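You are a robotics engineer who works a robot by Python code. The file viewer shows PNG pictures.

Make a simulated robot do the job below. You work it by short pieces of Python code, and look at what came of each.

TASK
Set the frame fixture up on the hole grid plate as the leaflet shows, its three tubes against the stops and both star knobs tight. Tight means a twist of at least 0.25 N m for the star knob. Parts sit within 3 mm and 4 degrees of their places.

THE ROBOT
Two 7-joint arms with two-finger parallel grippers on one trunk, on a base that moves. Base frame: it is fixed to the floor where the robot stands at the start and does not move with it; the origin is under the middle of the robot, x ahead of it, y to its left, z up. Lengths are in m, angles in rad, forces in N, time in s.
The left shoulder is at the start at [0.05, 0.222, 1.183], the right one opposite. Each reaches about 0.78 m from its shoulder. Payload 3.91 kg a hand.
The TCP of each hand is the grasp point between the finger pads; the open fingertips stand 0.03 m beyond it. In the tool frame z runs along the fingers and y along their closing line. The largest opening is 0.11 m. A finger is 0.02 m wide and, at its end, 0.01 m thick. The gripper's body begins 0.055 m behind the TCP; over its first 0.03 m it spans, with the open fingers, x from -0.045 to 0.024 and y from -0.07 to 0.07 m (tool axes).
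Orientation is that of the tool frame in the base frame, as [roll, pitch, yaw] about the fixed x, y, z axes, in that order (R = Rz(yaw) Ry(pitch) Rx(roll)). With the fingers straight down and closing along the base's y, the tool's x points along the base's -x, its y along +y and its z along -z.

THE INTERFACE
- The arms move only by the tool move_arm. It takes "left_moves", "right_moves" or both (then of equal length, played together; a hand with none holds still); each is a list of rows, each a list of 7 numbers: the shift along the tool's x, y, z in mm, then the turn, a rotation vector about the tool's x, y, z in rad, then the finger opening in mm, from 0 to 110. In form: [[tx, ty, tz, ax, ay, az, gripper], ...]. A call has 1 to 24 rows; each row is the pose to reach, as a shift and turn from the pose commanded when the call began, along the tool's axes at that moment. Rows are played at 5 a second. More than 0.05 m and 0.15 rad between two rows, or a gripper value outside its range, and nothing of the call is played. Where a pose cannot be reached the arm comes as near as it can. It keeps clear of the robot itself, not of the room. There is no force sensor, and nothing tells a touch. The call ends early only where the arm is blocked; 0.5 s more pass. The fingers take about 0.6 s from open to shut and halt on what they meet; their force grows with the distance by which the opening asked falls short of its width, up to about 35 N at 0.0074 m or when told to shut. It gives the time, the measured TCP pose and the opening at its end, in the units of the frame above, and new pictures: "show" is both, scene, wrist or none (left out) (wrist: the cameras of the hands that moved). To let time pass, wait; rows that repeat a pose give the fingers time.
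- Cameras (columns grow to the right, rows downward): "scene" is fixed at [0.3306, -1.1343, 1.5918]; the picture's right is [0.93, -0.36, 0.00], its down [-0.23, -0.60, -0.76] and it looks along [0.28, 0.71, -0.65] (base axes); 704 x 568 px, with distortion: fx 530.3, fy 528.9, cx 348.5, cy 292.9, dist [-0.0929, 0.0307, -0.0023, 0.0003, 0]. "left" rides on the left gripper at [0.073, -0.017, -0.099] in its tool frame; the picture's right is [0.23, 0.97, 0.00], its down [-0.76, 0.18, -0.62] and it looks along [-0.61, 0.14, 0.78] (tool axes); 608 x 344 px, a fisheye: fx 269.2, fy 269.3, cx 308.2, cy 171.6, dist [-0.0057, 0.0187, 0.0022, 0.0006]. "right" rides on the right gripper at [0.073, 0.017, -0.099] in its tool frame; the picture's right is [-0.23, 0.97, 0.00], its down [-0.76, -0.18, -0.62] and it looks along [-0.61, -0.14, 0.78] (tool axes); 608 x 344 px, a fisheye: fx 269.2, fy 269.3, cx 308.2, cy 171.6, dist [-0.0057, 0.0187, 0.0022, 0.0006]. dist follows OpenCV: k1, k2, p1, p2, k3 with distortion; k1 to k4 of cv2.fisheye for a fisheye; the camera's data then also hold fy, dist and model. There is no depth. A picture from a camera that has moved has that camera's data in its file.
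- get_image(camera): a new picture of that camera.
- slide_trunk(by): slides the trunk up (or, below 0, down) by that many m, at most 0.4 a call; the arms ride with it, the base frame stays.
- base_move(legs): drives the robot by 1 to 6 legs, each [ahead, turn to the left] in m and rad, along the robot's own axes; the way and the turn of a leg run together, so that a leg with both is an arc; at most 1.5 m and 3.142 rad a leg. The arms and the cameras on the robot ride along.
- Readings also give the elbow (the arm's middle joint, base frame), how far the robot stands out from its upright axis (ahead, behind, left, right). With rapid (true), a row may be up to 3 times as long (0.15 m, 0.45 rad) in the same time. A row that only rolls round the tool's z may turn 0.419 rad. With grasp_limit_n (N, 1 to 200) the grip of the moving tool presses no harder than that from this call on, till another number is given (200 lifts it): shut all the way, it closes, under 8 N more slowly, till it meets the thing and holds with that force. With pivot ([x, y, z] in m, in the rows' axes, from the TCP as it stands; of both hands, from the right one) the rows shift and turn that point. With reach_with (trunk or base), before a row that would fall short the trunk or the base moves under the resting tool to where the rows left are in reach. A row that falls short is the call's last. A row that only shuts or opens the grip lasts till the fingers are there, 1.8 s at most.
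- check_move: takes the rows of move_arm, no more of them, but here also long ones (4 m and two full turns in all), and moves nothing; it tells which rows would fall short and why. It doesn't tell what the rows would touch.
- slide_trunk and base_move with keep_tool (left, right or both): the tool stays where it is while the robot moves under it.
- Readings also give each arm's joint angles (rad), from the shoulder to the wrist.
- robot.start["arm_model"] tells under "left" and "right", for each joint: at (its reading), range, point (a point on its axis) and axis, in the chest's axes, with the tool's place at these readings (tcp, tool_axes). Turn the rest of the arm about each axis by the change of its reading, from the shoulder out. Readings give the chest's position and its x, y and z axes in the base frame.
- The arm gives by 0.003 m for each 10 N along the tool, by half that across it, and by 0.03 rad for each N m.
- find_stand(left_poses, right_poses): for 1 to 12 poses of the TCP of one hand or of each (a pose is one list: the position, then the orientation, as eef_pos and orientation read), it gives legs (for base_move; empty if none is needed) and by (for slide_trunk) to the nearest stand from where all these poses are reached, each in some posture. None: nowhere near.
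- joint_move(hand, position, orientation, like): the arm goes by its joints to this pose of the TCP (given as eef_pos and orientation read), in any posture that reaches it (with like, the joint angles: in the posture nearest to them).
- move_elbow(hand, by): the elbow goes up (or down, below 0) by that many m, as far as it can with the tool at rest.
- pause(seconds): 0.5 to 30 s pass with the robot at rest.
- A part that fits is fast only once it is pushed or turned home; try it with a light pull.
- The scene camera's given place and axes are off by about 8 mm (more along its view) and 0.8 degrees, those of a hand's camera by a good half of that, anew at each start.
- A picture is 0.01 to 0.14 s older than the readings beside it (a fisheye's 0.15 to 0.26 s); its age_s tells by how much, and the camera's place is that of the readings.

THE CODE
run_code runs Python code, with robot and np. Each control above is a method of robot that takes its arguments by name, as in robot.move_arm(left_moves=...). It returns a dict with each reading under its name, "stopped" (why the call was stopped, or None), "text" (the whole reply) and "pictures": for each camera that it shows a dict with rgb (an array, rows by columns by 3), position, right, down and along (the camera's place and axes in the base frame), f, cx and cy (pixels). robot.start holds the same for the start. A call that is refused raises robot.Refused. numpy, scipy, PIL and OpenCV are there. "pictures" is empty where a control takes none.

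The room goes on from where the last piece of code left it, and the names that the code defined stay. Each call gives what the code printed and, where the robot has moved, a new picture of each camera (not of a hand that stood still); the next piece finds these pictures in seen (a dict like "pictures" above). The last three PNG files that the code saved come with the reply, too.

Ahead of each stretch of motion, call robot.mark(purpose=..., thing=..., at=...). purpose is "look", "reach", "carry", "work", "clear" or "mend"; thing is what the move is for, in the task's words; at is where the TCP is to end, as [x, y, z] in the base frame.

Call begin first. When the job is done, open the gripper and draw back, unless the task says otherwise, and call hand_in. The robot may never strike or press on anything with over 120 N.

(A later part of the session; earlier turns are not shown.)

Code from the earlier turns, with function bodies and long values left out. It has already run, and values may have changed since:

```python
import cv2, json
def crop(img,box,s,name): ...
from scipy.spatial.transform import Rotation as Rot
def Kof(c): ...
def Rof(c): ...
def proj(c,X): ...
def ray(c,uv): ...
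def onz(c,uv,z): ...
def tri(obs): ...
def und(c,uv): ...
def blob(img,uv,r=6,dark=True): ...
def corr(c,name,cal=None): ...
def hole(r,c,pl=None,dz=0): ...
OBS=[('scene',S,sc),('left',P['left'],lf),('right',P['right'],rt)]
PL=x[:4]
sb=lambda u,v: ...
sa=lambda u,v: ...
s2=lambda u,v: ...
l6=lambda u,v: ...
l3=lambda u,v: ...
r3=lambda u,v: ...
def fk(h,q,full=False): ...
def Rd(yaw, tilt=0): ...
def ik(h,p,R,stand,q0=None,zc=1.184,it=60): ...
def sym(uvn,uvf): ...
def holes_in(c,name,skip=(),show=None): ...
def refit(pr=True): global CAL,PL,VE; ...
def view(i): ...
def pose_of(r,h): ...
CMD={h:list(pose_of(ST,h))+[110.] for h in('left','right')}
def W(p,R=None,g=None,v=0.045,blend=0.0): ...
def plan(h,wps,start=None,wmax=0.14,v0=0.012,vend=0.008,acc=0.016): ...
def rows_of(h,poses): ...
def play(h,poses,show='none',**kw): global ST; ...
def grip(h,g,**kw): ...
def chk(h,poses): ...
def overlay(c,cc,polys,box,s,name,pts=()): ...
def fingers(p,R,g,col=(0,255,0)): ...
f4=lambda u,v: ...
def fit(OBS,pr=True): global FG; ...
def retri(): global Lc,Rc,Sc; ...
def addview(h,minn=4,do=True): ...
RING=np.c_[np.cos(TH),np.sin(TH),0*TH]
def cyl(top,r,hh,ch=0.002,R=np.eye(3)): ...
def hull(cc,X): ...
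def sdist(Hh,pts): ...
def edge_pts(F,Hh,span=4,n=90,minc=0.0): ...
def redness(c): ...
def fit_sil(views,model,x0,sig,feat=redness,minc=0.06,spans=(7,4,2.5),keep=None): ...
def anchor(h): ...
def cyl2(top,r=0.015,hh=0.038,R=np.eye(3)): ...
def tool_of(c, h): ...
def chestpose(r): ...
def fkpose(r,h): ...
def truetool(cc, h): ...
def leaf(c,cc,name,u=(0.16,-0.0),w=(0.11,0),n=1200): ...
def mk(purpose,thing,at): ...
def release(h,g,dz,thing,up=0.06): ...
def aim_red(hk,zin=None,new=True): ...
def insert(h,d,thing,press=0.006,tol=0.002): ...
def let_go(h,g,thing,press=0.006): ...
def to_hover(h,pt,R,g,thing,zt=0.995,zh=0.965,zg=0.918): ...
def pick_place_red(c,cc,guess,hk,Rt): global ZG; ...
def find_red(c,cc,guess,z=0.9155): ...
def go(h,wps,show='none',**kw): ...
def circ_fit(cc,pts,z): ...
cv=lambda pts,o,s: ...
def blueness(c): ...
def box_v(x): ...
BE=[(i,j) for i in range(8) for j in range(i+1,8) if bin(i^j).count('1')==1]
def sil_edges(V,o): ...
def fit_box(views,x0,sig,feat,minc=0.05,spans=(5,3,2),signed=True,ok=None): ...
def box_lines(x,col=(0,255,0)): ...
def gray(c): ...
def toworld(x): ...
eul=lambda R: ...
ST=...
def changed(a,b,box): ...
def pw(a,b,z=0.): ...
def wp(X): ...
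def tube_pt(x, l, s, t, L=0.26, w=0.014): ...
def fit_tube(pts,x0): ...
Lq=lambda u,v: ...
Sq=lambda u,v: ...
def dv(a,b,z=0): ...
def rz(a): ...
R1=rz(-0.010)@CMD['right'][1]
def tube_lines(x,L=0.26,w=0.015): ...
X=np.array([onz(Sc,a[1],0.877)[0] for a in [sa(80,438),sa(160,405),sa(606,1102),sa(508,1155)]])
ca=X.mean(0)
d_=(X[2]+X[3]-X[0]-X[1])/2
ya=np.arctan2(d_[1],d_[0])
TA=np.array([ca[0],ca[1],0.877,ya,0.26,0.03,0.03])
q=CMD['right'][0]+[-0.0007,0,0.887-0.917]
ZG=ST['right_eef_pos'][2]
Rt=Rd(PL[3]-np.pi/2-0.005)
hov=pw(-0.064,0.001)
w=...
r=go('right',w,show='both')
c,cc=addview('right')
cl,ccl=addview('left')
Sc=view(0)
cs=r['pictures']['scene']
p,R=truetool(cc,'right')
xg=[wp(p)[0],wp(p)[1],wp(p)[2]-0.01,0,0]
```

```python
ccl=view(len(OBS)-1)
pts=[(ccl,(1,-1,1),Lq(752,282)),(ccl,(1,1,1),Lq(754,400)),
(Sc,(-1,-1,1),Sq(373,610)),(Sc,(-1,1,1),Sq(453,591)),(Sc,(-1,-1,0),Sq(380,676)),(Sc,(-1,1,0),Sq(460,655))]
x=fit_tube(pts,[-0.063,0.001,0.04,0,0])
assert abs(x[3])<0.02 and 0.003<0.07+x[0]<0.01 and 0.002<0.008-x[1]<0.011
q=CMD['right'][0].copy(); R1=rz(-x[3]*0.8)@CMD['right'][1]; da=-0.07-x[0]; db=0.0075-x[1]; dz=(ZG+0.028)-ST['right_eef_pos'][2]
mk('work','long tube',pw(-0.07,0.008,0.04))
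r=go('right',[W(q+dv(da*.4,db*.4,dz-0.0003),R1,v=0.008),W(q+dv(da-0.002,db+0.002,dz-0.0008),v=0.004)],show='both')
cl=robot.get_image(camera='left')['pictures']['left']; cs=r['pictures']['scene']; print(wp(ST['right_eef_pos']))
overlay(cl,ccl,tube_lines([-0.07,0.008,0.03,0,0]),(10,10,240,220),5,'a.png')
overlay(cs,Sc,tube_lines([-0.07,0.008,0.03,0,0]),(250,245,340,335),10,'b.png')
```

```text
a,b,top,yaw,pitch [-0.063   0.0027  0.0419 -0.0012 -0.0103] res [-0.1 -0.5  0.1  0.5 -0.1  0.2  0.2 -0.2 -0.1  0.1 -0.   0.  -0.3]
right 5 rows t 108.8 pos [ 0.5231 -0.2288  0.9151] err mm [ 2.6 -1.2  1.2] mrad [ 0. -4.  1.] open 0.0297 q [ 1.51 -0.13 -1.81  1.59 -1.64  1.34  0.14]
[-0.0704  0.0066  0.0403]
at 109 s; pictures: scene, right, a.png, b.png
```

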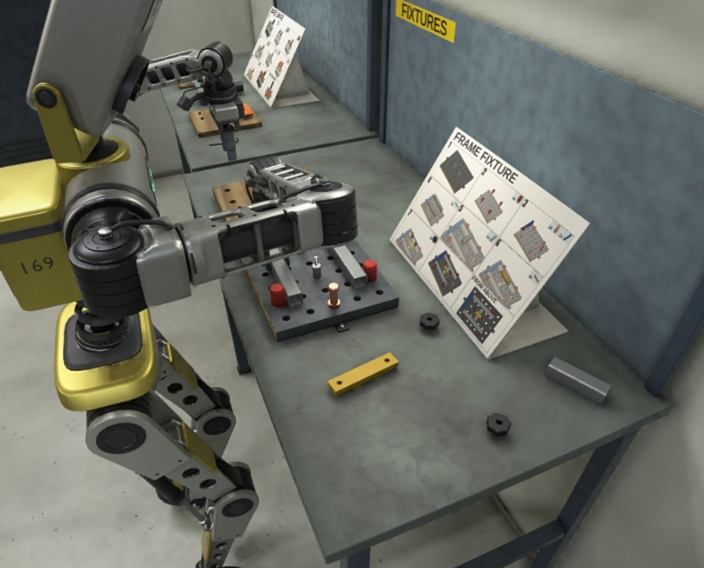

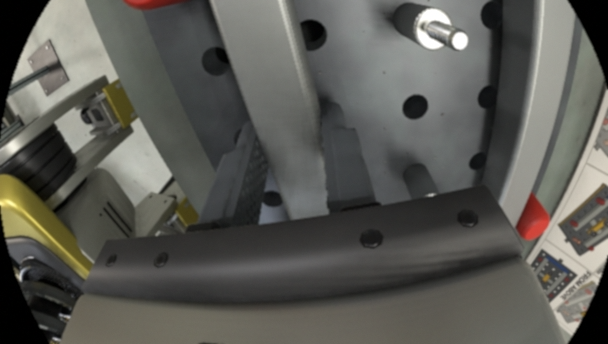

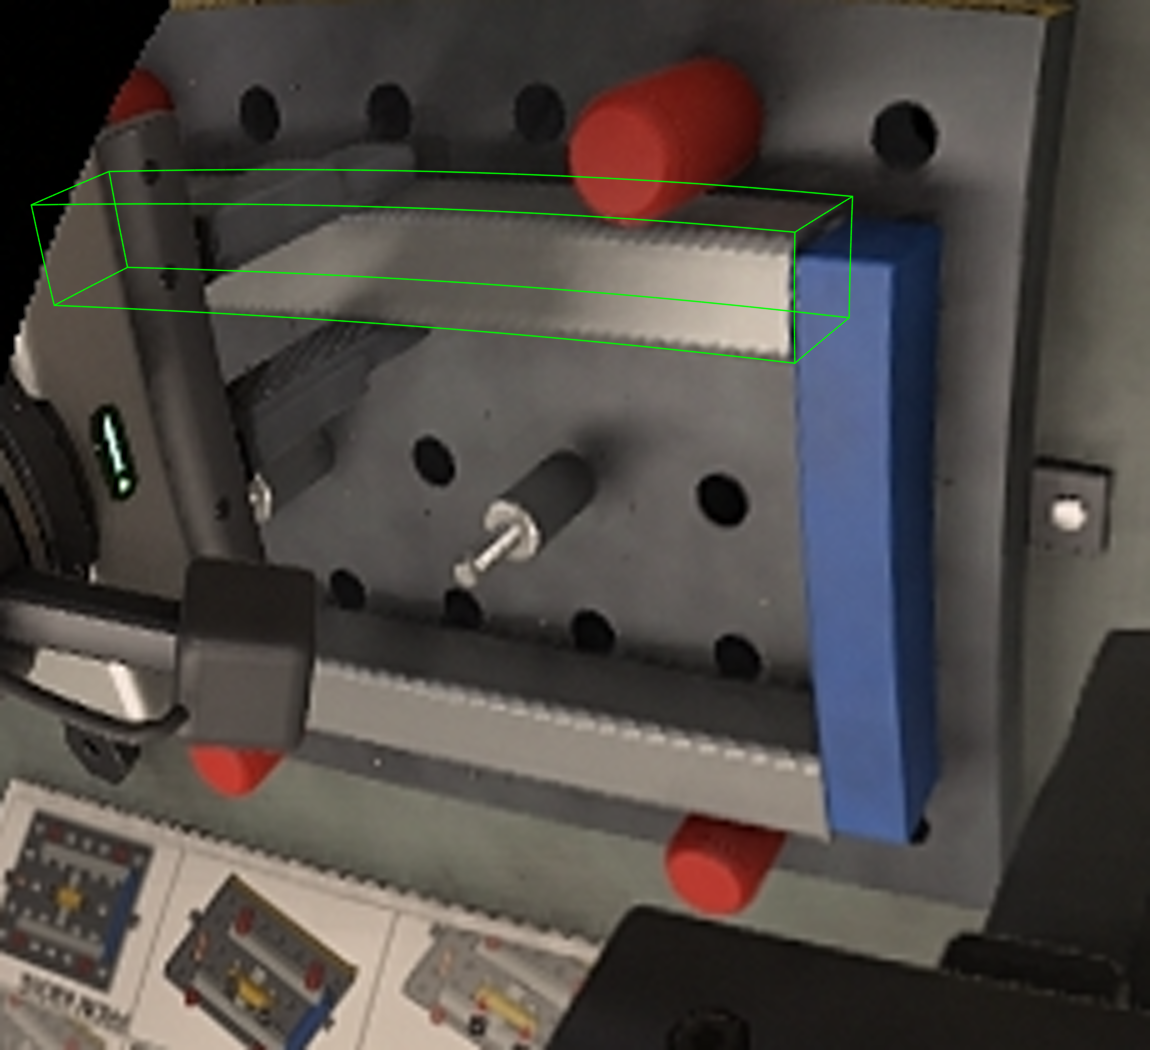

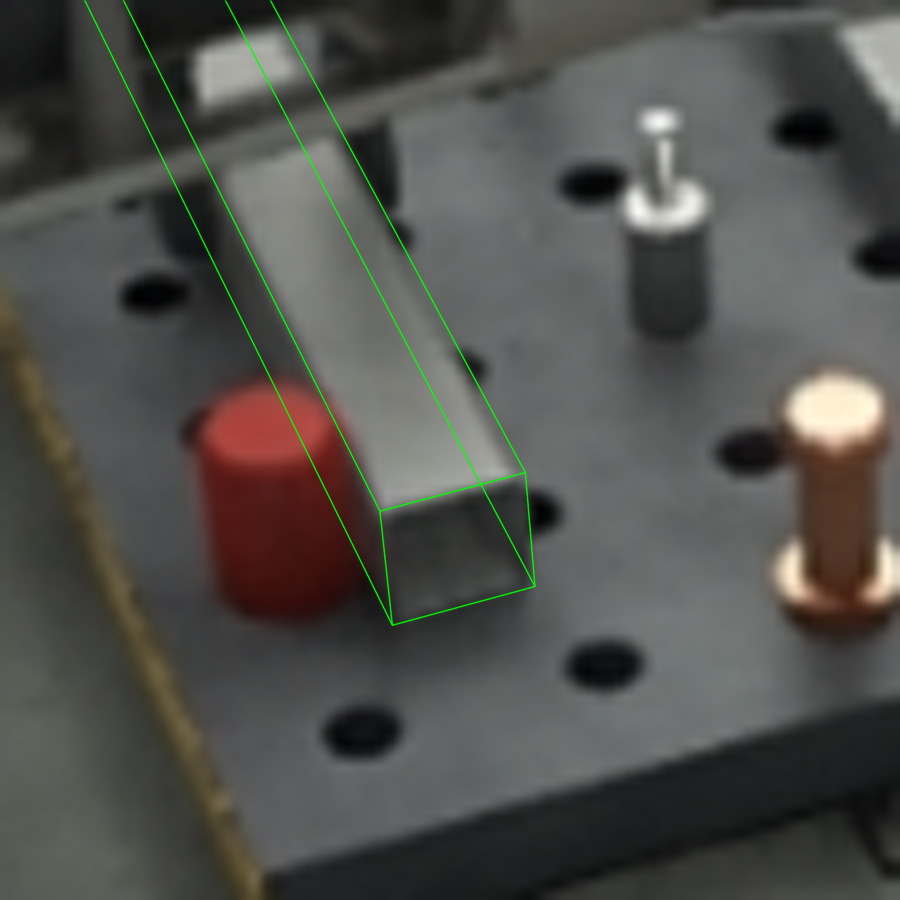

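```python
q=CMD['right'][0]+dv(0.001,0.002,0.0005)
play('right',[[q,CMD['right'][1],0.],[q+dv(0,0.0005),CMD['right'][1],0.]]); print(wp(ST['right_eef_pos']))
q=q+dv(0.001,-0.002,0.0003); mk('clear','long tube',q+[0,0,0.06])
play('right',[[q,CMD['right'][1],44.]]*3)
cs=robot.get_image(camera='scene')['pictures']['scene']
for nm,uv,ys in(('frame corner',(153,388),(-0.45,)),('block',(152,422),(-0.46,-0.44)),('hip disc',(110,443),(-0.53,-0.5)),('thigh top',(150,425),(-0.5,)),('yellow plate',(187,430),(-0.48,-0.44)),('knee',(262,500),(-0.5,-0.46))):
    v=ray(Sc,uv)[0]; print(nm,[np.round(Sc['position']+v*(yy-Sc['position'][1])/v[1],3) for yy in ys])
crop(cs['rgb'],(40,300,400,568),3,'a.png')
for st in[(0.274,-0.329,0.32),(0.283,-0.325,0.39),(0.27,-0.33,0.5),(0.255,-0.33,0.6)]:
    for pp,yy in(([0.925,-0.725,0.887],2.02),([0.925,-0.725,0.96],2.02),([0.593,-0.235,0.915],np.pi),([0.584,-0.56,0.88],0.157),([0.593,-0.235,0.94],-1.56),([0.742,-0.748,0.88],-1),([0.593,-0.185,0.95],-1)):
        q_,e,el=ik('right',pp,Rd(yy),st,[1.5,0.7,-1.8,1.3,-1.6,1.4,-1 if yy<1 else 1.2],1.184,150); print(st,pp,q_.round(2),round(e,4))
```

```text
right 2 rows t 109.3 pos [ 0.5242 -0.2281  0.9168] err mm [ 2.7 -3.   2.4] mrad [ 0. -2.  3.] open 0.0296 q [ 1.51 -0.13 -1.81  1.58 -1.64  1.35  0.14]
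[-0.0693  0.0073  0.042 ]
right 3 rows t 110.0 pos [ 0.5234 -0.2274  0.9146] err mm [ 0.9  0.2 -0.1] mrad [ 0. -2.  3.] open 0.0443 q [ 1.51 -0.13 -1.81  1.59 -1.64  1.34  0.14]
frame corner [array([ 0.228, -0.45 ,  0.854])]
block [array([ 0.205, -0.46 ,  0.777]), array([ 0.201, -0.44 ,  0.753])]
hip disc [array([ 0.144, -0.53 ,  0.839]), array([ 0.134, -0.5  ,  0.802])]
thigh top [array([ 0.208, -0.5  ,  0.818])]
yellow plate [array([ 0.261, -0.48 ,  0.75 ]), array([ 0.257, -0.44 ,  0.699])]
knee [array([ 0.364, -0.5  ,  0.448]), array([ 0.366, -0.46 ,  0.377])]
(0.274, -0.329, 0.32) [0.925, -0.725, 0.887] [ 1.38  0.88 -1.72  0.44 -1.35  1.33  0.99] 0.0
(0.274, -0.329, 0.32) [0.925, -0.725, 0.96] [ 1.55  0.97 -1.73  0.6  -1.43  1.46  1.07] 0.0001
(0.274, -0.329, 0.32) [0.593, -0.235, 0.915] [ 1.5   0.31 -1.77  1.95 -1.72  1.39  1.98] 0.0
(0.274, -0.329, 0.32) [0.584, -0.56, 0.88] [ 1.46  1.64 -2.03  2.49 -2.04  1.23 -2.05] 0.0
(0.274, -0.329, 0.32) [0.593, -0.235, 0.94] [ 1.54  0.32 -1.72  1.97 -1.66  1.43  0.4 ] 0.0
(0.274, -0.329, 0.32) [0.742, -0.748, 0.88] [ 1.49  1.65 -1.88  1.63 -1.59  1.19 -1.84] 0.0
(0.274, -0.329, 0.32) [0.593, -0.185, 0.95] [ 1.56  0.16 -1.7   1.79 -1.61  1.44 -0.18] 0.0
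(0.283, -0.325, 0.39) [0.925, -0.725, 0.887] [ 1.39  1.1  -1.77  0.69 -1.35  1.29  1.08] 0.0
(0.283, -0.325, 0.39) [0.925, -0.725, 0.96] [ 1.58  1.17 -1.75  0.8  -1.45  1.45  1.13] 0.0
(0.283, -0.325, 0.39) [0.593, -0.235, 0.915] [ 1.5   0.39 -1.78  2.05 -1.74  1.39  2.07] 0.0
(0.283, -0.325, 0.39) [0.584, -0.56, 0.88] [ 1.43  1.81 -2.06  2.49 -2.09  1.21 -2.08] 0.0253
(0.283, -0.325, 0.39) [0.593, -0.235, 0.94] [ 1.54  0.4  -1.73  2.07 -1.68  1.43  0.49] 0.0001
(0.283, -0.325, 0.39) [0.742, -0.748, 0.88] [ 1.5   1.8  -1.9   1.68 -1.6   1.18 -1.86] 0.0
(0.283, -0.325, 0.39) [0.593, -0.185, 0.95] [ 1.56  0.24 -1.71  1.89 -1.62  1.44 -0.1 ] 0.0001
(0.27, -0.33, 0.5) [0.925, -0.725, 0.887] [ 1.39  1.24 -1.8   0.72 -1.3   1.26  1.06] 0.0
(0.27, -0.33, 0.5) [0.925, -0.725, 0.96] [ 1.6   1.31 -1.77  0.82 -1.45  1.45  1.12] 0.0
(0.27, -0.33, 0.5) [0.593, -0.235, 0.915] [ 1.51  0.52 -1.79  2.1  -1.75  1.38  2.1 ] 0.0
(0.27, -0.33, 0.5) [0.584, -0.56, 0.88] [ 1.39  1.97 -2.05  2.49 -2.1   1.17 -2.12] 0.0304
(0.27, -0.33, 0.5) [0.593, -0.235, 0.94] [ 1.55  0.53 -1.74  2.12 -1.69  1.42  0.51] 0.0001
(0.27, -0.33, 0.5) [0.742, -0.748, 0.88] [ 1.51  1.93 -1.91  1.68 -1.59  1.17 -1.89] 0.0
(0.27, -0.33, 0.5) [0.593, -0.185, 0.95] [ 1.57  0.38 -1.72  1.95 -1.63  1.43 -0.07] 0.0
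(0.255, -0.33, 0.6) [0.925, -0.725, 0.887] [ 1.38  1.33 -1.87  0.65 -1.2   1.25  0.99] 0.0
(0.255, -0.33, 0.6) [0.925, -0.725, 0.96] [ 1.6   1.41 -1.78  0.76 -1.44  1.45  1.06] 0.0
(0.255, -0.33, 0.6) [0.593, -0.235, 0.915] [ 1.51  0.67 -1.8   2.15 -1.76  1.37  2.1 ] 0.0
(0.255, -0.33, 0.6) [0.584, -0.56, 0.88] [ 1.35  2.12 -2.05  2.49 -2.08  1.12 -2.19] 0.0232
(0.255, -0.33, 0.6) [0.593, -0.235, 0.94] [ 1.55  0.68 -1.76  2.17 -1.69  1.42  0.52] 0.0001
(0.255, -0.33, 0.6) [0.742, -0.748, 0.88] [ 1.51  2.04 -1.92  1.64 -1.57  1.16 -1.95] 0.0
(0.255, -0.33, 0.6) [0.593, -0.185, 0.95] [ 1.58  0.52 -1.73  2.01 -1.63  1.43 -0.05] 0.0
at 110 s; pictures: scene, right, a.png
```

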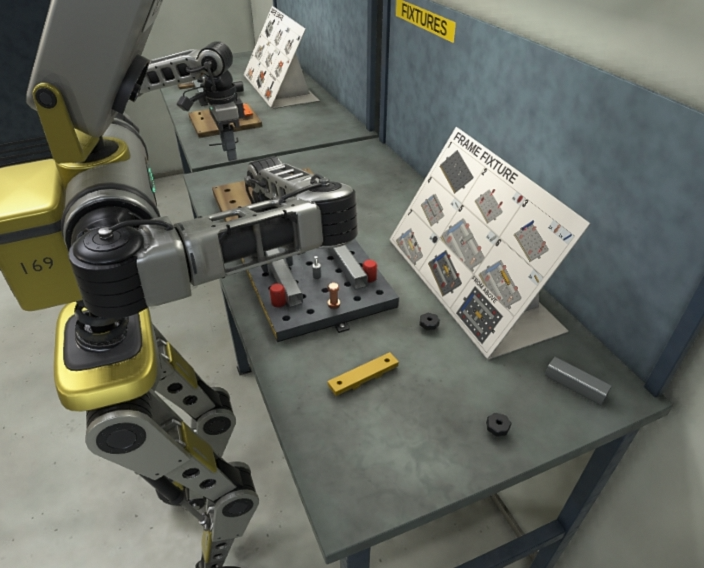

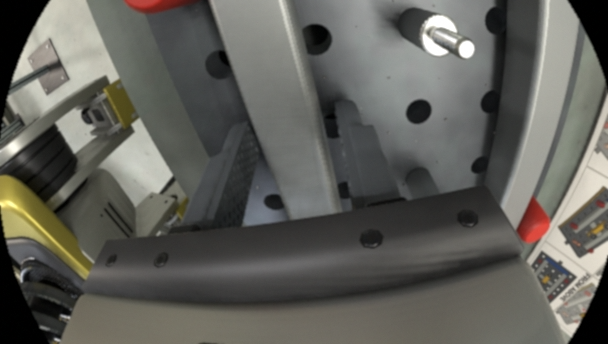

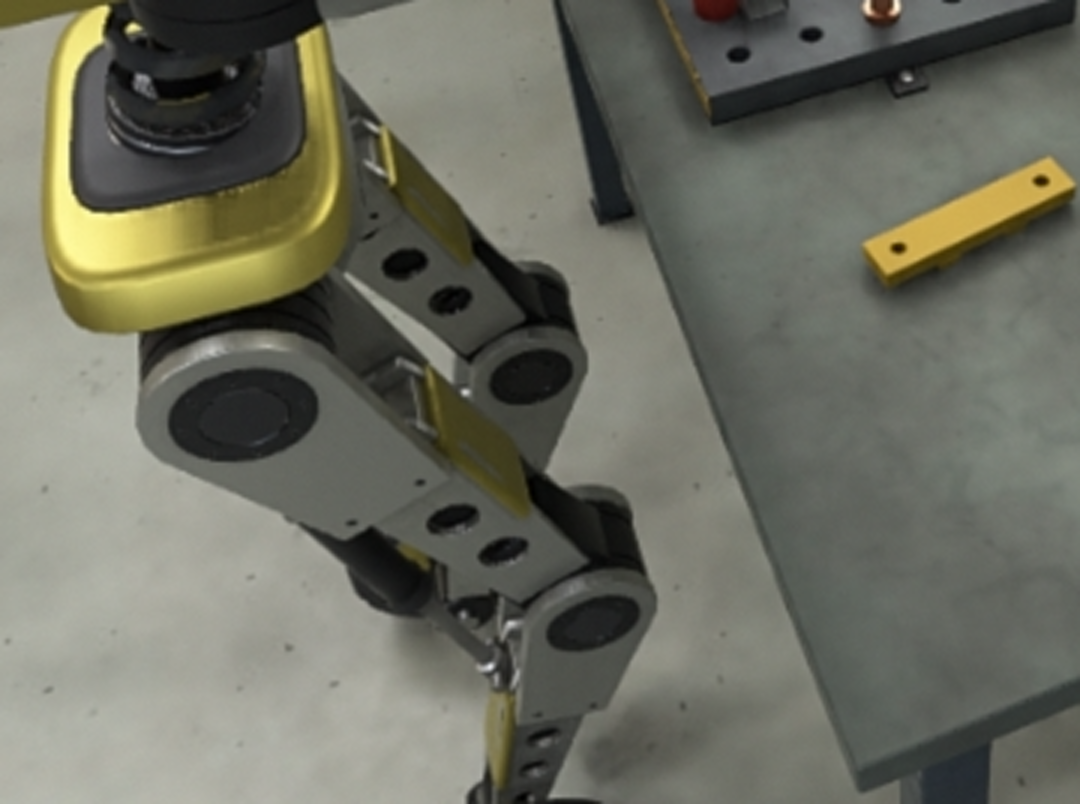

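```python
X=np.array([onz(Sc,a[1],0.877)[0] for a in [s2(650,152),s2(692,100),s2(1028,277),s2(995,333)]]); cS=X.mean(0); d_=(X[2]+X[3]-X[0]-X[1])/2; yS=np.arctan2(d_[1],d_[0]); print(cS,yS,np.linalg.norm(d_))
q=CMD['right'][0].copy(); mk('reach','short tube',[cS[0],cS[1],0.887])
w=[W(q+[0,0,0.075],v=0.03,blend=0.03),W([0.72,-0.70,1.0],Rd(-3.5),52)]
ps=plan('right',w); chk('right',ps); play('right',ps)
before={h:pose_of(ST,h) for h in CMD}
ST=robot.base_move(legs=[[0.078,0.37]],keep_tool='right'); print(ST['text'])
```

```text
[ 0.9242 -0.7255  0.877 ] -1.112337116829087 0.10592055324675034
every row is in reach
right 18 rows t 114.0 pos [ 0.72   -0.6998  0.9985] err mm [ 0.   0.2 -1.5] mrad [-1.  4.  0.] open 0.0519 q [ 1.7   0.91 -1.78  1.31 -1.47  1.49  0.74]
time: 119.5
left_eef_pos: [0.4314, 0.1239, 1.0598]
left_orientation: [3.136, 0.004, -2.839]
left_opening: 0.0457
left_joint angles: [2.161, 1.688, -1.895, 2.218, -1.468, 1.817, -2.567]
left_elbow: [0.1562, 0.1785, 1.1761]
right_eef_pos: [0.7195, -0.6981, 0.9984]
right_orientation: [-3.141, -0.004, -0.354]
right_opening: 0.0519
right_joint angles: [1.73, 1.642, -1.73, 1.855, -1.585, 1.571, 0.852]
right_elbow: [0.4542, -0.8185, 1.1913]
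trunk travel left (down, up): [-0.434, 0.049]
robot x, y, heading: [0.2656, -0.3297, 0.283]
stands out: [0.407, 0.293, 0.582, 0.573]
chest position: [0.2631, -0.3318, 1.1929]
chest axes: [[0.9601, 0.2796, 0.0], [-0.2796, 0.9601, 0.0], [0.0, 0.0, 1.0]]
stopped in leg 1: the robot was blocked (the scanner: something stands in the base's way); the commanded pose is now the measured one
at 120 s; pictures: scene, right, left
```

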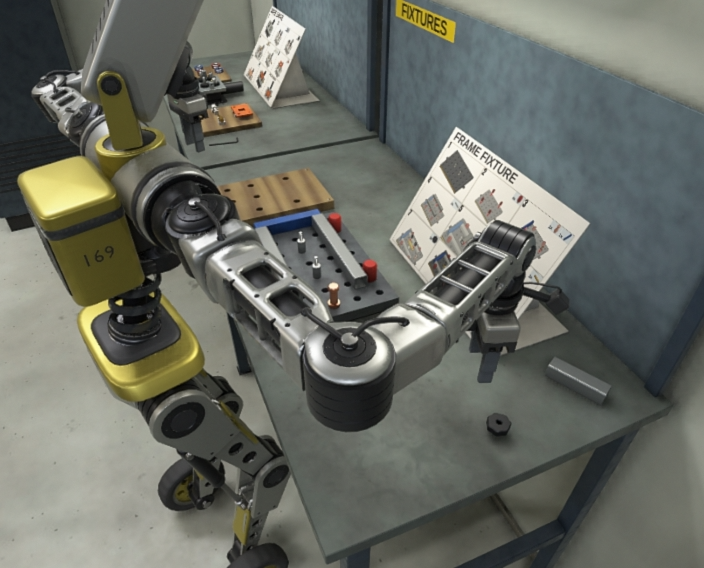

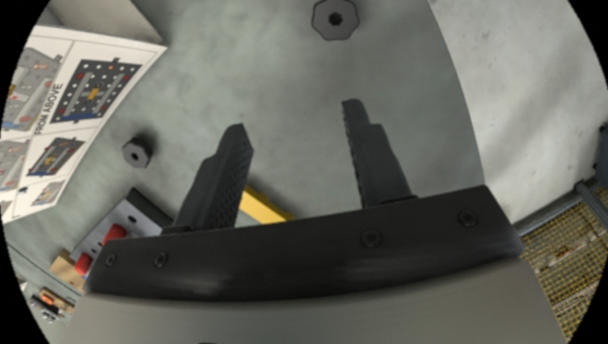

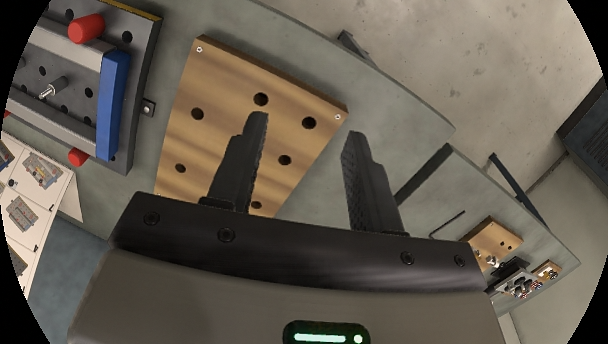

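```python
for h in CMD: anchor(h)
CMD['right'][2]=52.
ax=np.array([np.cos(yS),np.sin(yS),0])
for off in(0,0.01,0.02):
    g=cS-ax*off
    w=[W([g[0],g[1],0.95],Rd(yS-np.pi)),W([g[0],g[1],0.889])]
    print(off,end=' '); chk('right',plan('right',w))
r=robot.find_stand(right_poses=[[float(cS[0]),float(cS[1]),0.889]+eul(Rd(yS-np.pi)),[float(cS[0]),float(cS[1]),0.93]+eul(Rd(yS-np.pi))]); print(r['text'])
```

```text
0 right hand would fall short: row 8, 9 (row 8: the arm is stretched; short by 0.019 m and 0.0 rad; the last pose is in reach with the trunk moved by -0.05 m; with reach_with the robot looks for a place from which the rows are in reach)
0.01 every row is in reach
0.02 every row is in reach
legs: [[0.0, -1.405], [0.9124, 0.0], [0.0, 2.452]]
by: 0.0
at 120 s; pictures: scene
```

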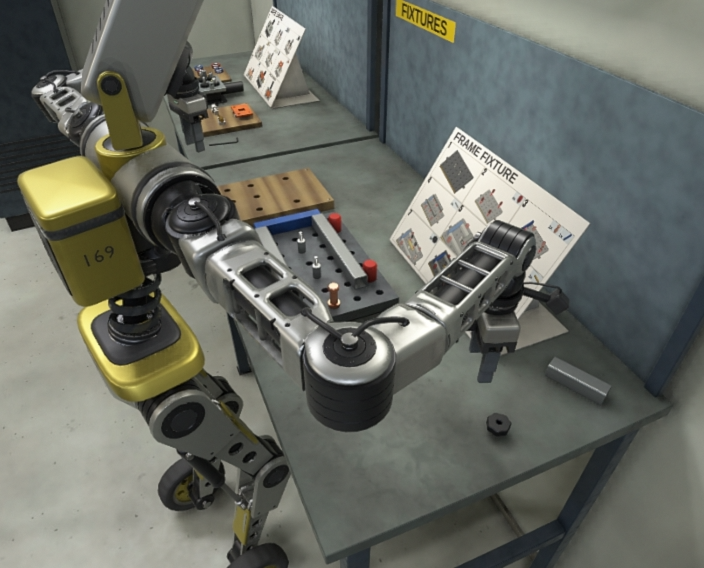

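```python
g=cS-ax*0.013; RS=Rd(yS-np.pi); mk('reach','short tube',[g[0],g[1],0.889])
w=[W([0.84,-0.722,0.985],Rd(-4.15),54,blend=0.04),W([g[0],g[1],0.96],RS,56,v=0.03,blend=0.02),W([g[0],g[1],0.92],v=0.015)]
chk('right',plan('right',w))
r=go('right',w,show='both'); c,cc=addview('right'); cs=r['pictures']['scene']; print(ST['chest position'])
TS=np.array([cS[0],cS[1],0.877,yS,0.106,0.03,0.03])
overlay(c,cc,box_lines(TS),(160,0,420,240),5,'a.png')
overlay(cs,Sc,box_lines(TS),(480,260,660,420),6,'b.png')
print(truetool(cc,'right')[0])
```

```text
every row is in reach
right 13 rows t 122.3 pos [ 0.9171 -0.7141  0.9193] err mm [-1.3 -0.3 -0.7] mrad [ 5.  4. -1.] open 0.056 q [ 1.43  0.8  -1.67  0.42 -1.42  1.4   1.  ]
holes 0
[0.2632, -0.3318, 1.1929]
[ 0.9165 -0.7143  0.9204]
at 122 s; pictures: scene, right, a.png, b.png
```

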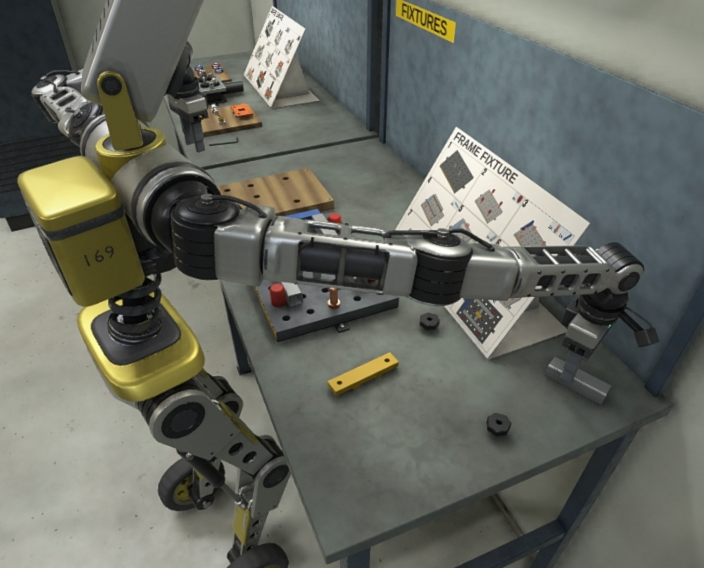

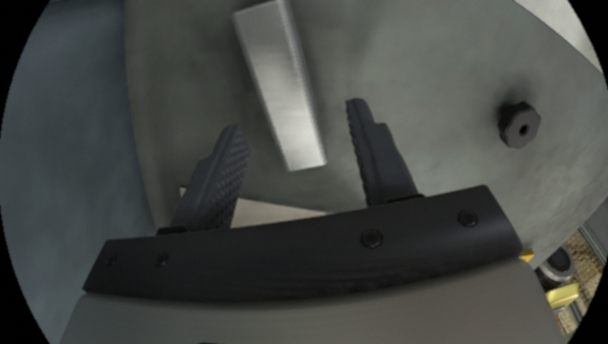

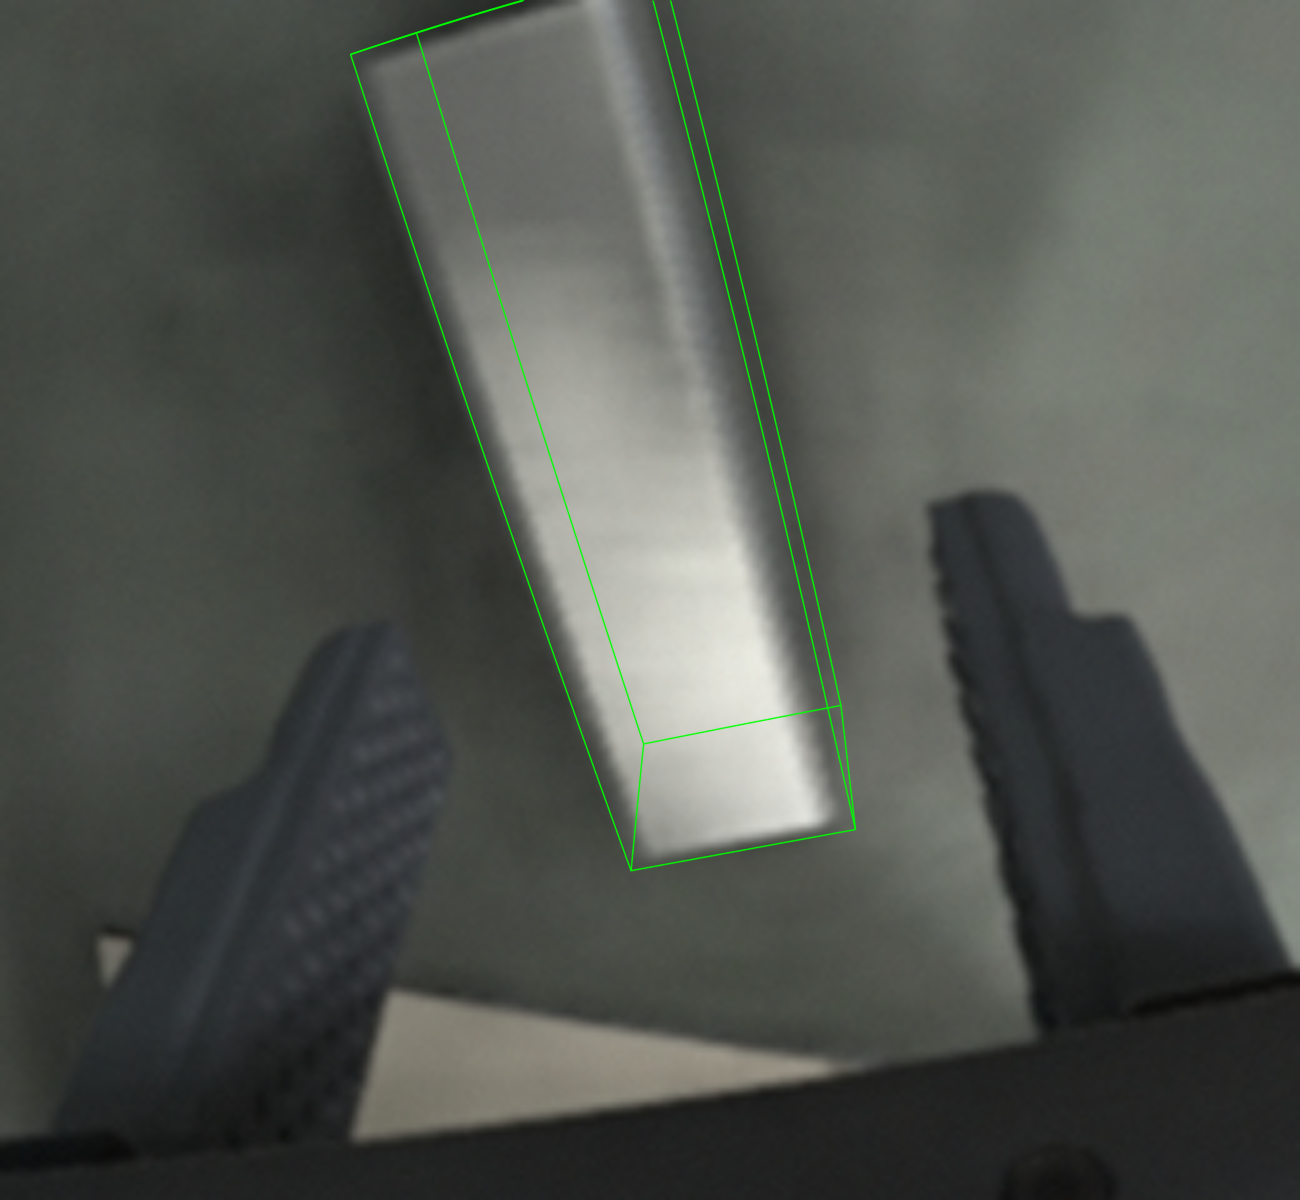

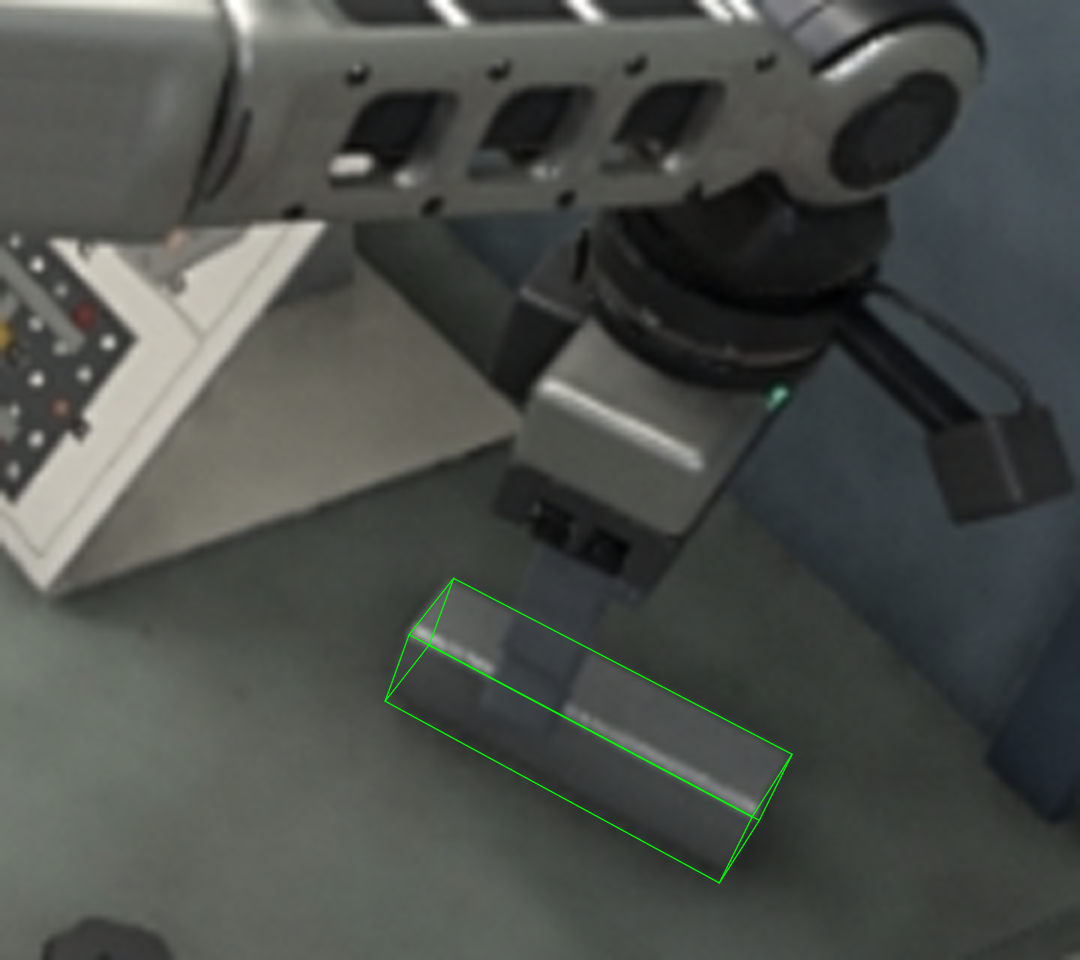

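```python
q=CMD['right'][0]+[0.001,0.0005,0.8895-0.920]
go('right',[W(q,v=0.012)]); assert abs(ST['right_eef_pos'][2]-0.889)<0.006
grip('right',0); assert 0.027<ST['right_opening']<0.032
ZG=ST['right_eef_pos'][2]; GPs=pose_of(ST,'right'); VG=robot.get_image(camera='right')['pictures']['right']; Rt=Rd(PL[3]-np.pi)
hov=pw(-0.013,0.0); hov[2]=ZG+0.028+0.039
w=[W(q+[-0.004,0,0.05],v=0.025,blend=0.025),W([0.74,-0.68,0.995],Rd(-4.0),blend=0.08),W([hov[0],hov[1],1.005],Rt,blend=0.025),W(hov,v=0.018)]
chk('right',plan('right',w)); mk('carry','short tube',pw(-0.013,0,0.042))
r=go('right',w,show='both')
c,cc=addview('right'); cl,ccl=addview('left'); Sc=view(0); cs=r['pictures']['scene']
p,R=truetool(cc,'right'); print(wp(p),wp(ST['right_eef_pos']),Rot.from_matrix(R@Rt.T).as_rotvec())
TS=np.r_[p[:2]+dv(0.013,0)[:2],p[2]-(ZG-0.877),PL[3],0.104,0.03,0.03]
LT=tube_lines([0.07,0.008,0.03,0,0])+tube_lines([-0.07,0.008,0.03,0,0]); LT=[(a,(255,255,0)) for a,b in LT]
overlay(c,cc,box_lines(TS)+LT,(140,0,460,240),4,'a.png')
overlay(cs,Sc,box_lines(TS)+LT,(250,190,390,320),7,'b.png')
overlay(cl,ccl,box_lines(TS)+LT,(0,0,170,180),6,'c.png')
```

```text
right 3 rows t 123.4 pos [ 0.9168 -0.714   0.8896] err mm [-2.6 -0.7  0.1] mrad [ 5.  4. -1.] open 0.056 q [ 1.35  0.7  -1.65  0.22 -1.39  1.36  0.9 ]
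right 1 rows t 124.3 pos [ 0.9167 -0.714   0.8896] err mm [-2.7 -0.7  0.1] mrad [ 5.  4. -1.] open 0.0297 q [ 1.35  0.7  -1.65  0.22 -1.39  1.36  0.9 ]
every row is in reach
right 21 rows t 129.0 pos [ 0.5796 -0.2342  0.9574] err mm [-1.   0.6  0.8] mrad [-2.  4.  3.] open 0.0297 q [ 1.56  0.26 -1.73  1.93 -1.63  1.42  1.94]
holes 3
holes 2
[-0.0149 -0.0013  0.0818] [-0.014   0.0006  0.0826] [-0.0029  0.0004  0.004 ]
at 129 s; pictures: scene, right, a.png, b.png, c.png
```

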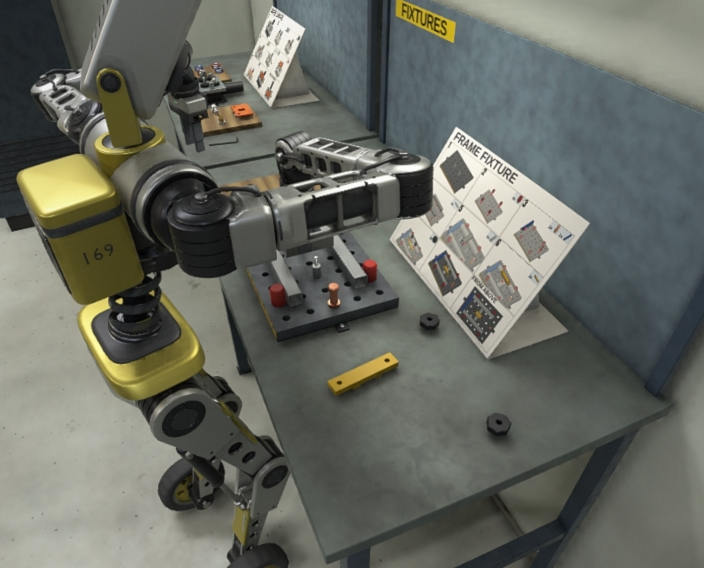

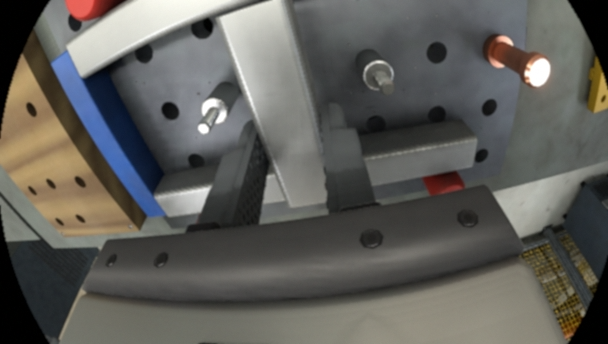

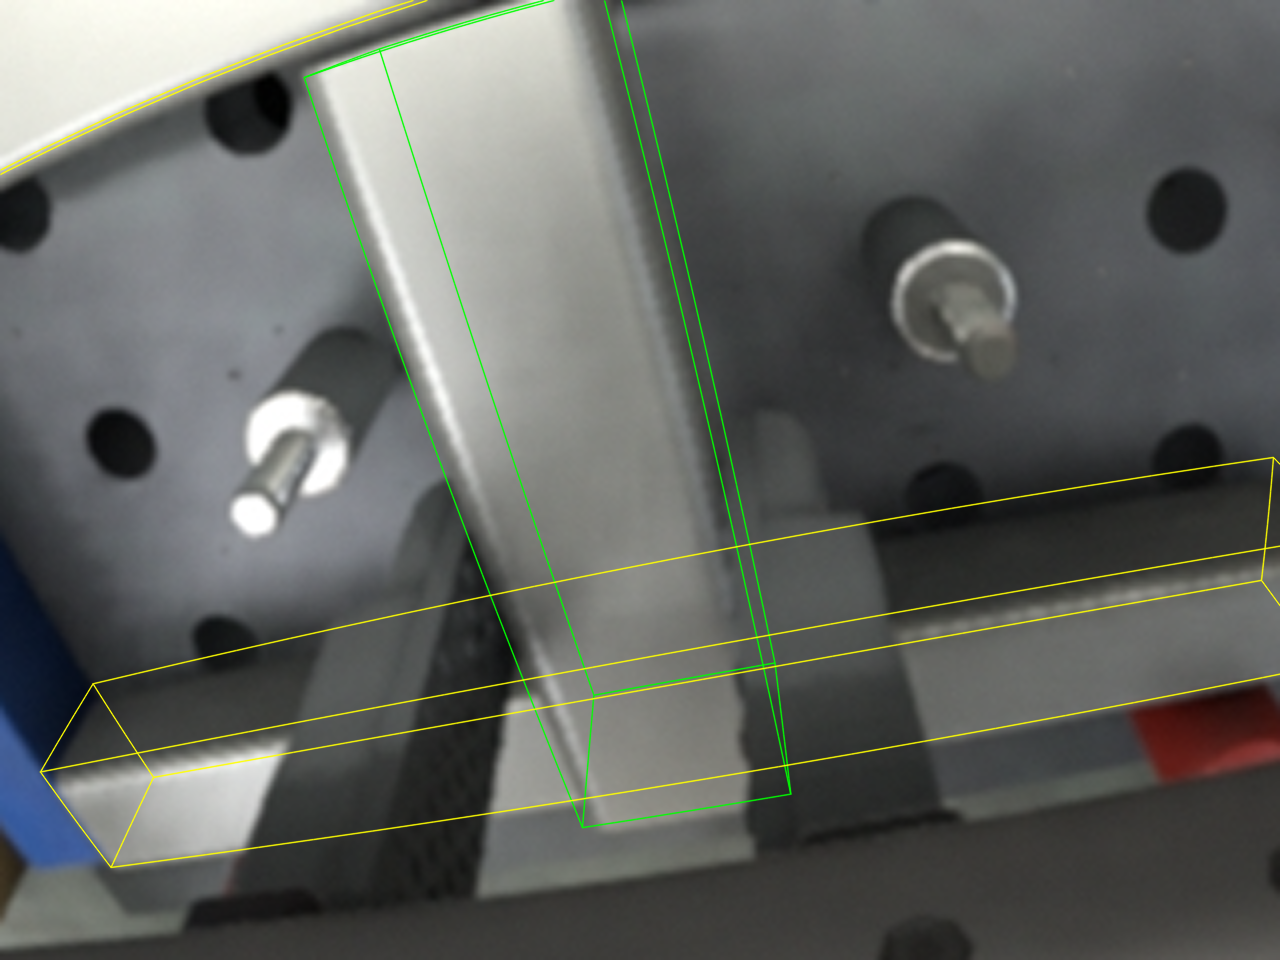

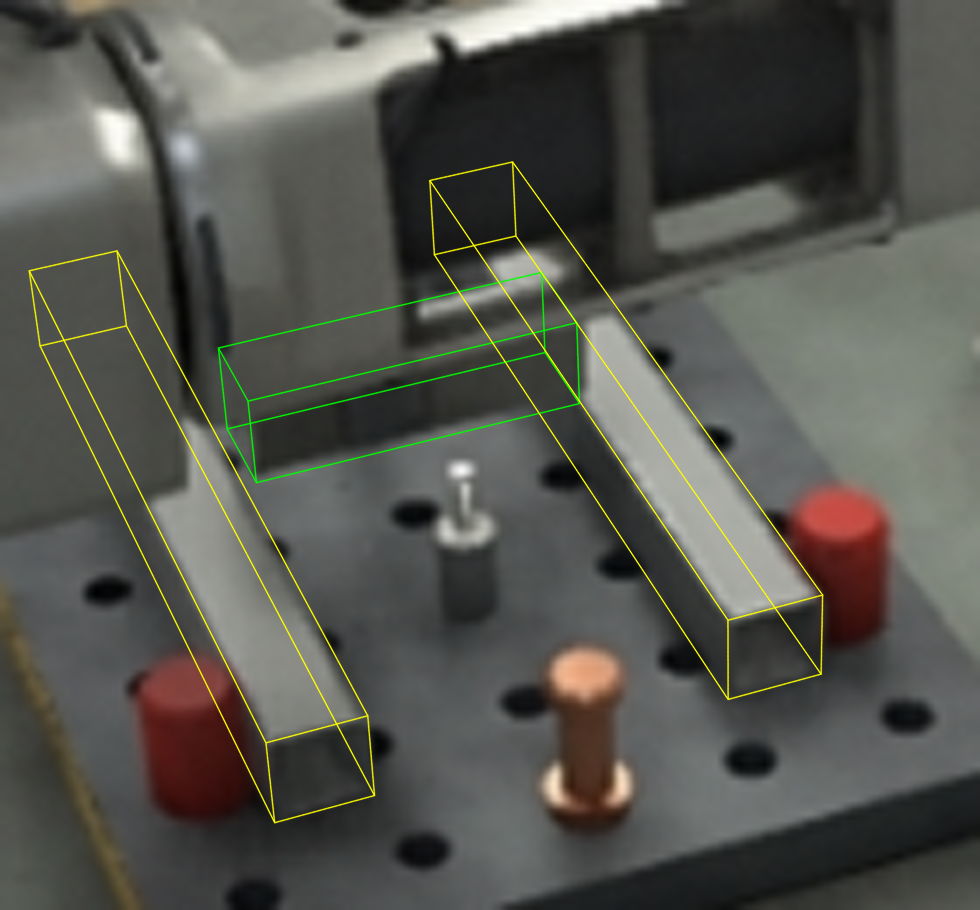

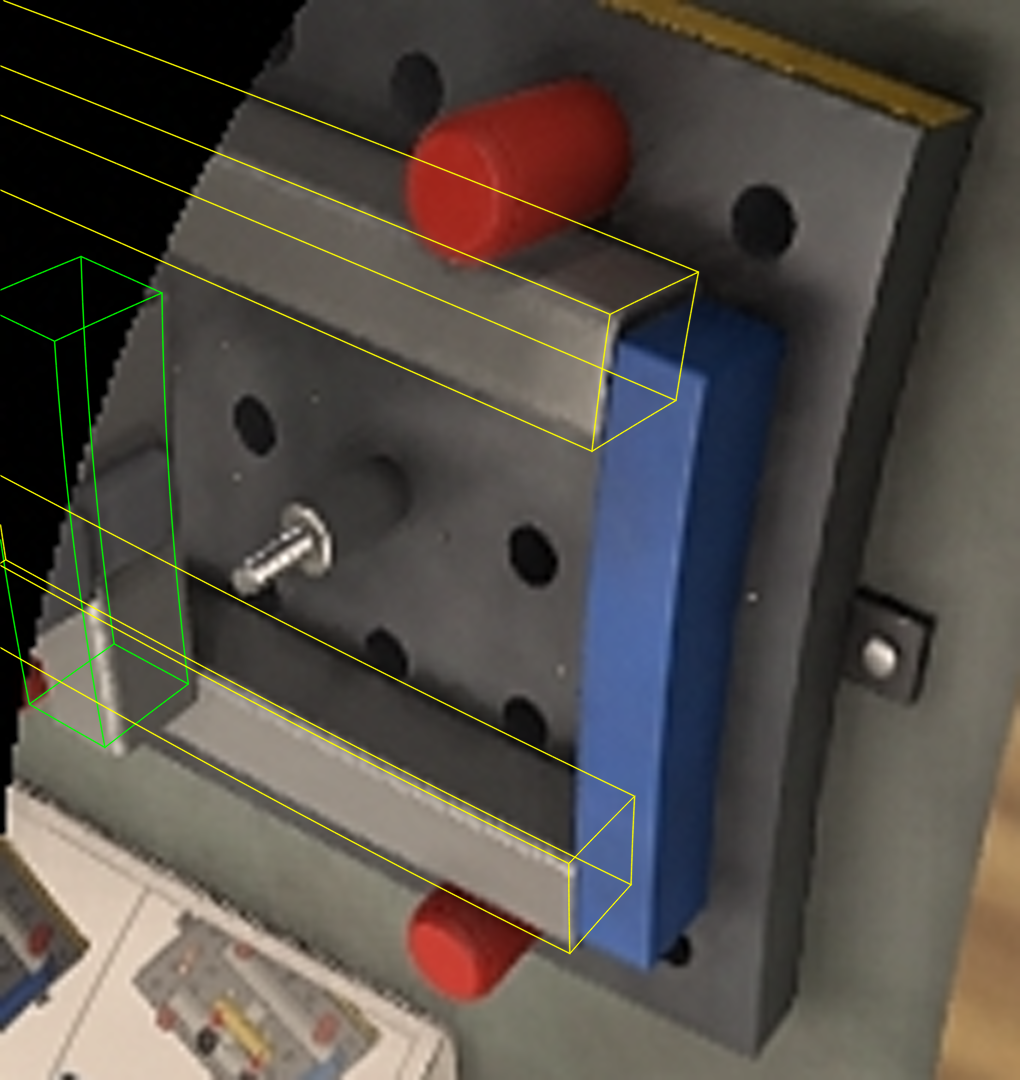

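```python
def holes_loose(c,name,keys):
    cc=corr(c,name); out={}; g=c['rgb'].astype(np.float32).mean(2)
    for k in keys:
        X=hole(*k); sh=np.zeros(2); n=23; gx,gy=np.meshgrid(np.linspace(-.011,.011,n),np.linspace(-.011,.011,n)); rad=np.hypot(gx,gy)
        for it in range(8):
            uv=proj(cc,X+np.c_[gx.ravel()+sh[0],gy.ravel()+sh[1],np.zeros(n*n)]).astype(np.float32)
            p=cv2.remap(g,uv[:,0].reshape(n,n),uv[:,1].reshape(n,n),cv2.INTER_LINEAR,borderMode=cv2.BORDER_REPLICATE)
            m=(rad>.0095)&(rad<=.011); co=np.linalg.lstsq(np.c_[gx[m],gy[m],np.ones(m.sum())],p[m],rcond=None)[0]; bg=co[0]*gx+co[1]*gy+co[2]
            t=p/np.maximum(bg,1); lo=np.percentile(t[rad<.007],60); w=np.clip((1-t)/(1-lo+1e-6)-0.35,0,0.3)*(rad<=.0105)
            sh=sh+np.array([(w*gx).sum(),(w*gy).sum()])/w.sum()
        out[k]=proj(cc,X+[sh[0],sh[1],0])[0]; print(k,(sh*1000).round(1),'dia',round(2*np.sqrt(w.sum()/0.3/np.pi),1))
    return out
o=holes_loose(c,'right',[(2,1),(2,5),(1,6),(3,2),(3,1)])
OBS.append(('right',c,o)); refit(); cc=view(len(OBS)-1); p,R=truetool(cc,'right'); print(wp(p))
zt=p[2]-(ZG-0.877); Wq=lambda pts:cv(pts,(140,0),4)
print('far end',wp(onz(cc,Wq([(330,63),(430,28),(510,4)]),zt)),'\nnear end',wp(onz(cc,Wq([(615,825),(680,814),(740,805)]),zt)))
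print('left edge',wp(onz(cc,Wq([(312,75),(400,320),(480,530),(600,820)]),zt-0.001)))
print('far long tube edge',wp(onz(cc,Wq([(60,150),(200,83),(380,10)]),PL[2]+0.029)))
print('stud tops',[wp(onz(cc,Wq([(254,513),(991,350)]),PL[2]+z)) for z in(0.052,0.055)])
overlay(c,cc,[(hole(*k)+RING*.008,(255,255,0)) for k in o]+LT,(100,0,520,240),3,'a.png')
```

```text
(2, 1) [-2.9 -0.9] dia 15.5
(2, 5) [-2.7 -2.4] dia 15.6
(1, 6) [-2.8 -2.6] dia 15.4
(3, 2) [-2.7 -1.4] dia 16.3
(3, 1) [-2.7 -0.7] dia 16.4
cost 201.92981175400837 sd [0.0002 0.0002 0.001  0.0006] finger [0.0095 0.0007 0.0298] [ 1.   0.4  0.6 -1.6  1.1 -0.1  0.   0.7  0.8  0.5  1.6 -0.7  1.1 -0.1  1.   1.4]
PL [ 0.5928 -0.235   0.8761  0.0106] 
L [ 0.0026 -0.002  -0.0092 -0.0034  0.0011 -0.0014] 
R [ 0.0083  0.0029  0.0062  0.0002  0.0035 -0.0033] 
S [ 0.0004  0.0088  0.0095 -0.0007  0.0048  0.014 ]
last views (mm, mrad)
 [[-1.2  0.8 -0.5 -1.3 -1.3  0. ]
 [-0.   0.3 -0.1 -0.3 -0.4 -0.5]
 [ 0.3  0.4  0.3 -0.7  0.5 -0.4]
 [-1.2 -0.9  0.1  0.8 -1.4  0.6]]
[-0.0131  0.0002  0.0798]
far end [[ 0.053   0.0126  0.0672]
 [ 0.0532  0.0021  0.0672]
 [ 0.0532 -0.0059  0.0672]] 
near end [[-0.0529  0.011   0.0672]
 [-0.0528  0.0015  0.0672]
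 [-0.053  -0.0072  0.0672]]
left edge [[ 0.0524  0.0151  0.0662]
 [ 0.0243  0.0148  0.0662]
 [-0.0029  0.0144  0.0662]
 [-0.0525  0.0132  0.0662]]
far long tube edge [[0.0561 0.0681 0.029 ]
 [0.0567 0.0434 0.029 ]
 [0.0575 0.0161 0.029 ]]
stud tops [array([[ 0.0004,  0.049 ,  0.052 ],
       [ 0.001 , -0.0499,  0.052 ]]), array([[ 0.0017,  0.0473,  0.055 ],
       [ 0.0023, -0.0492,  0.055 ]])]
at 129 s; pictures: a.png
```

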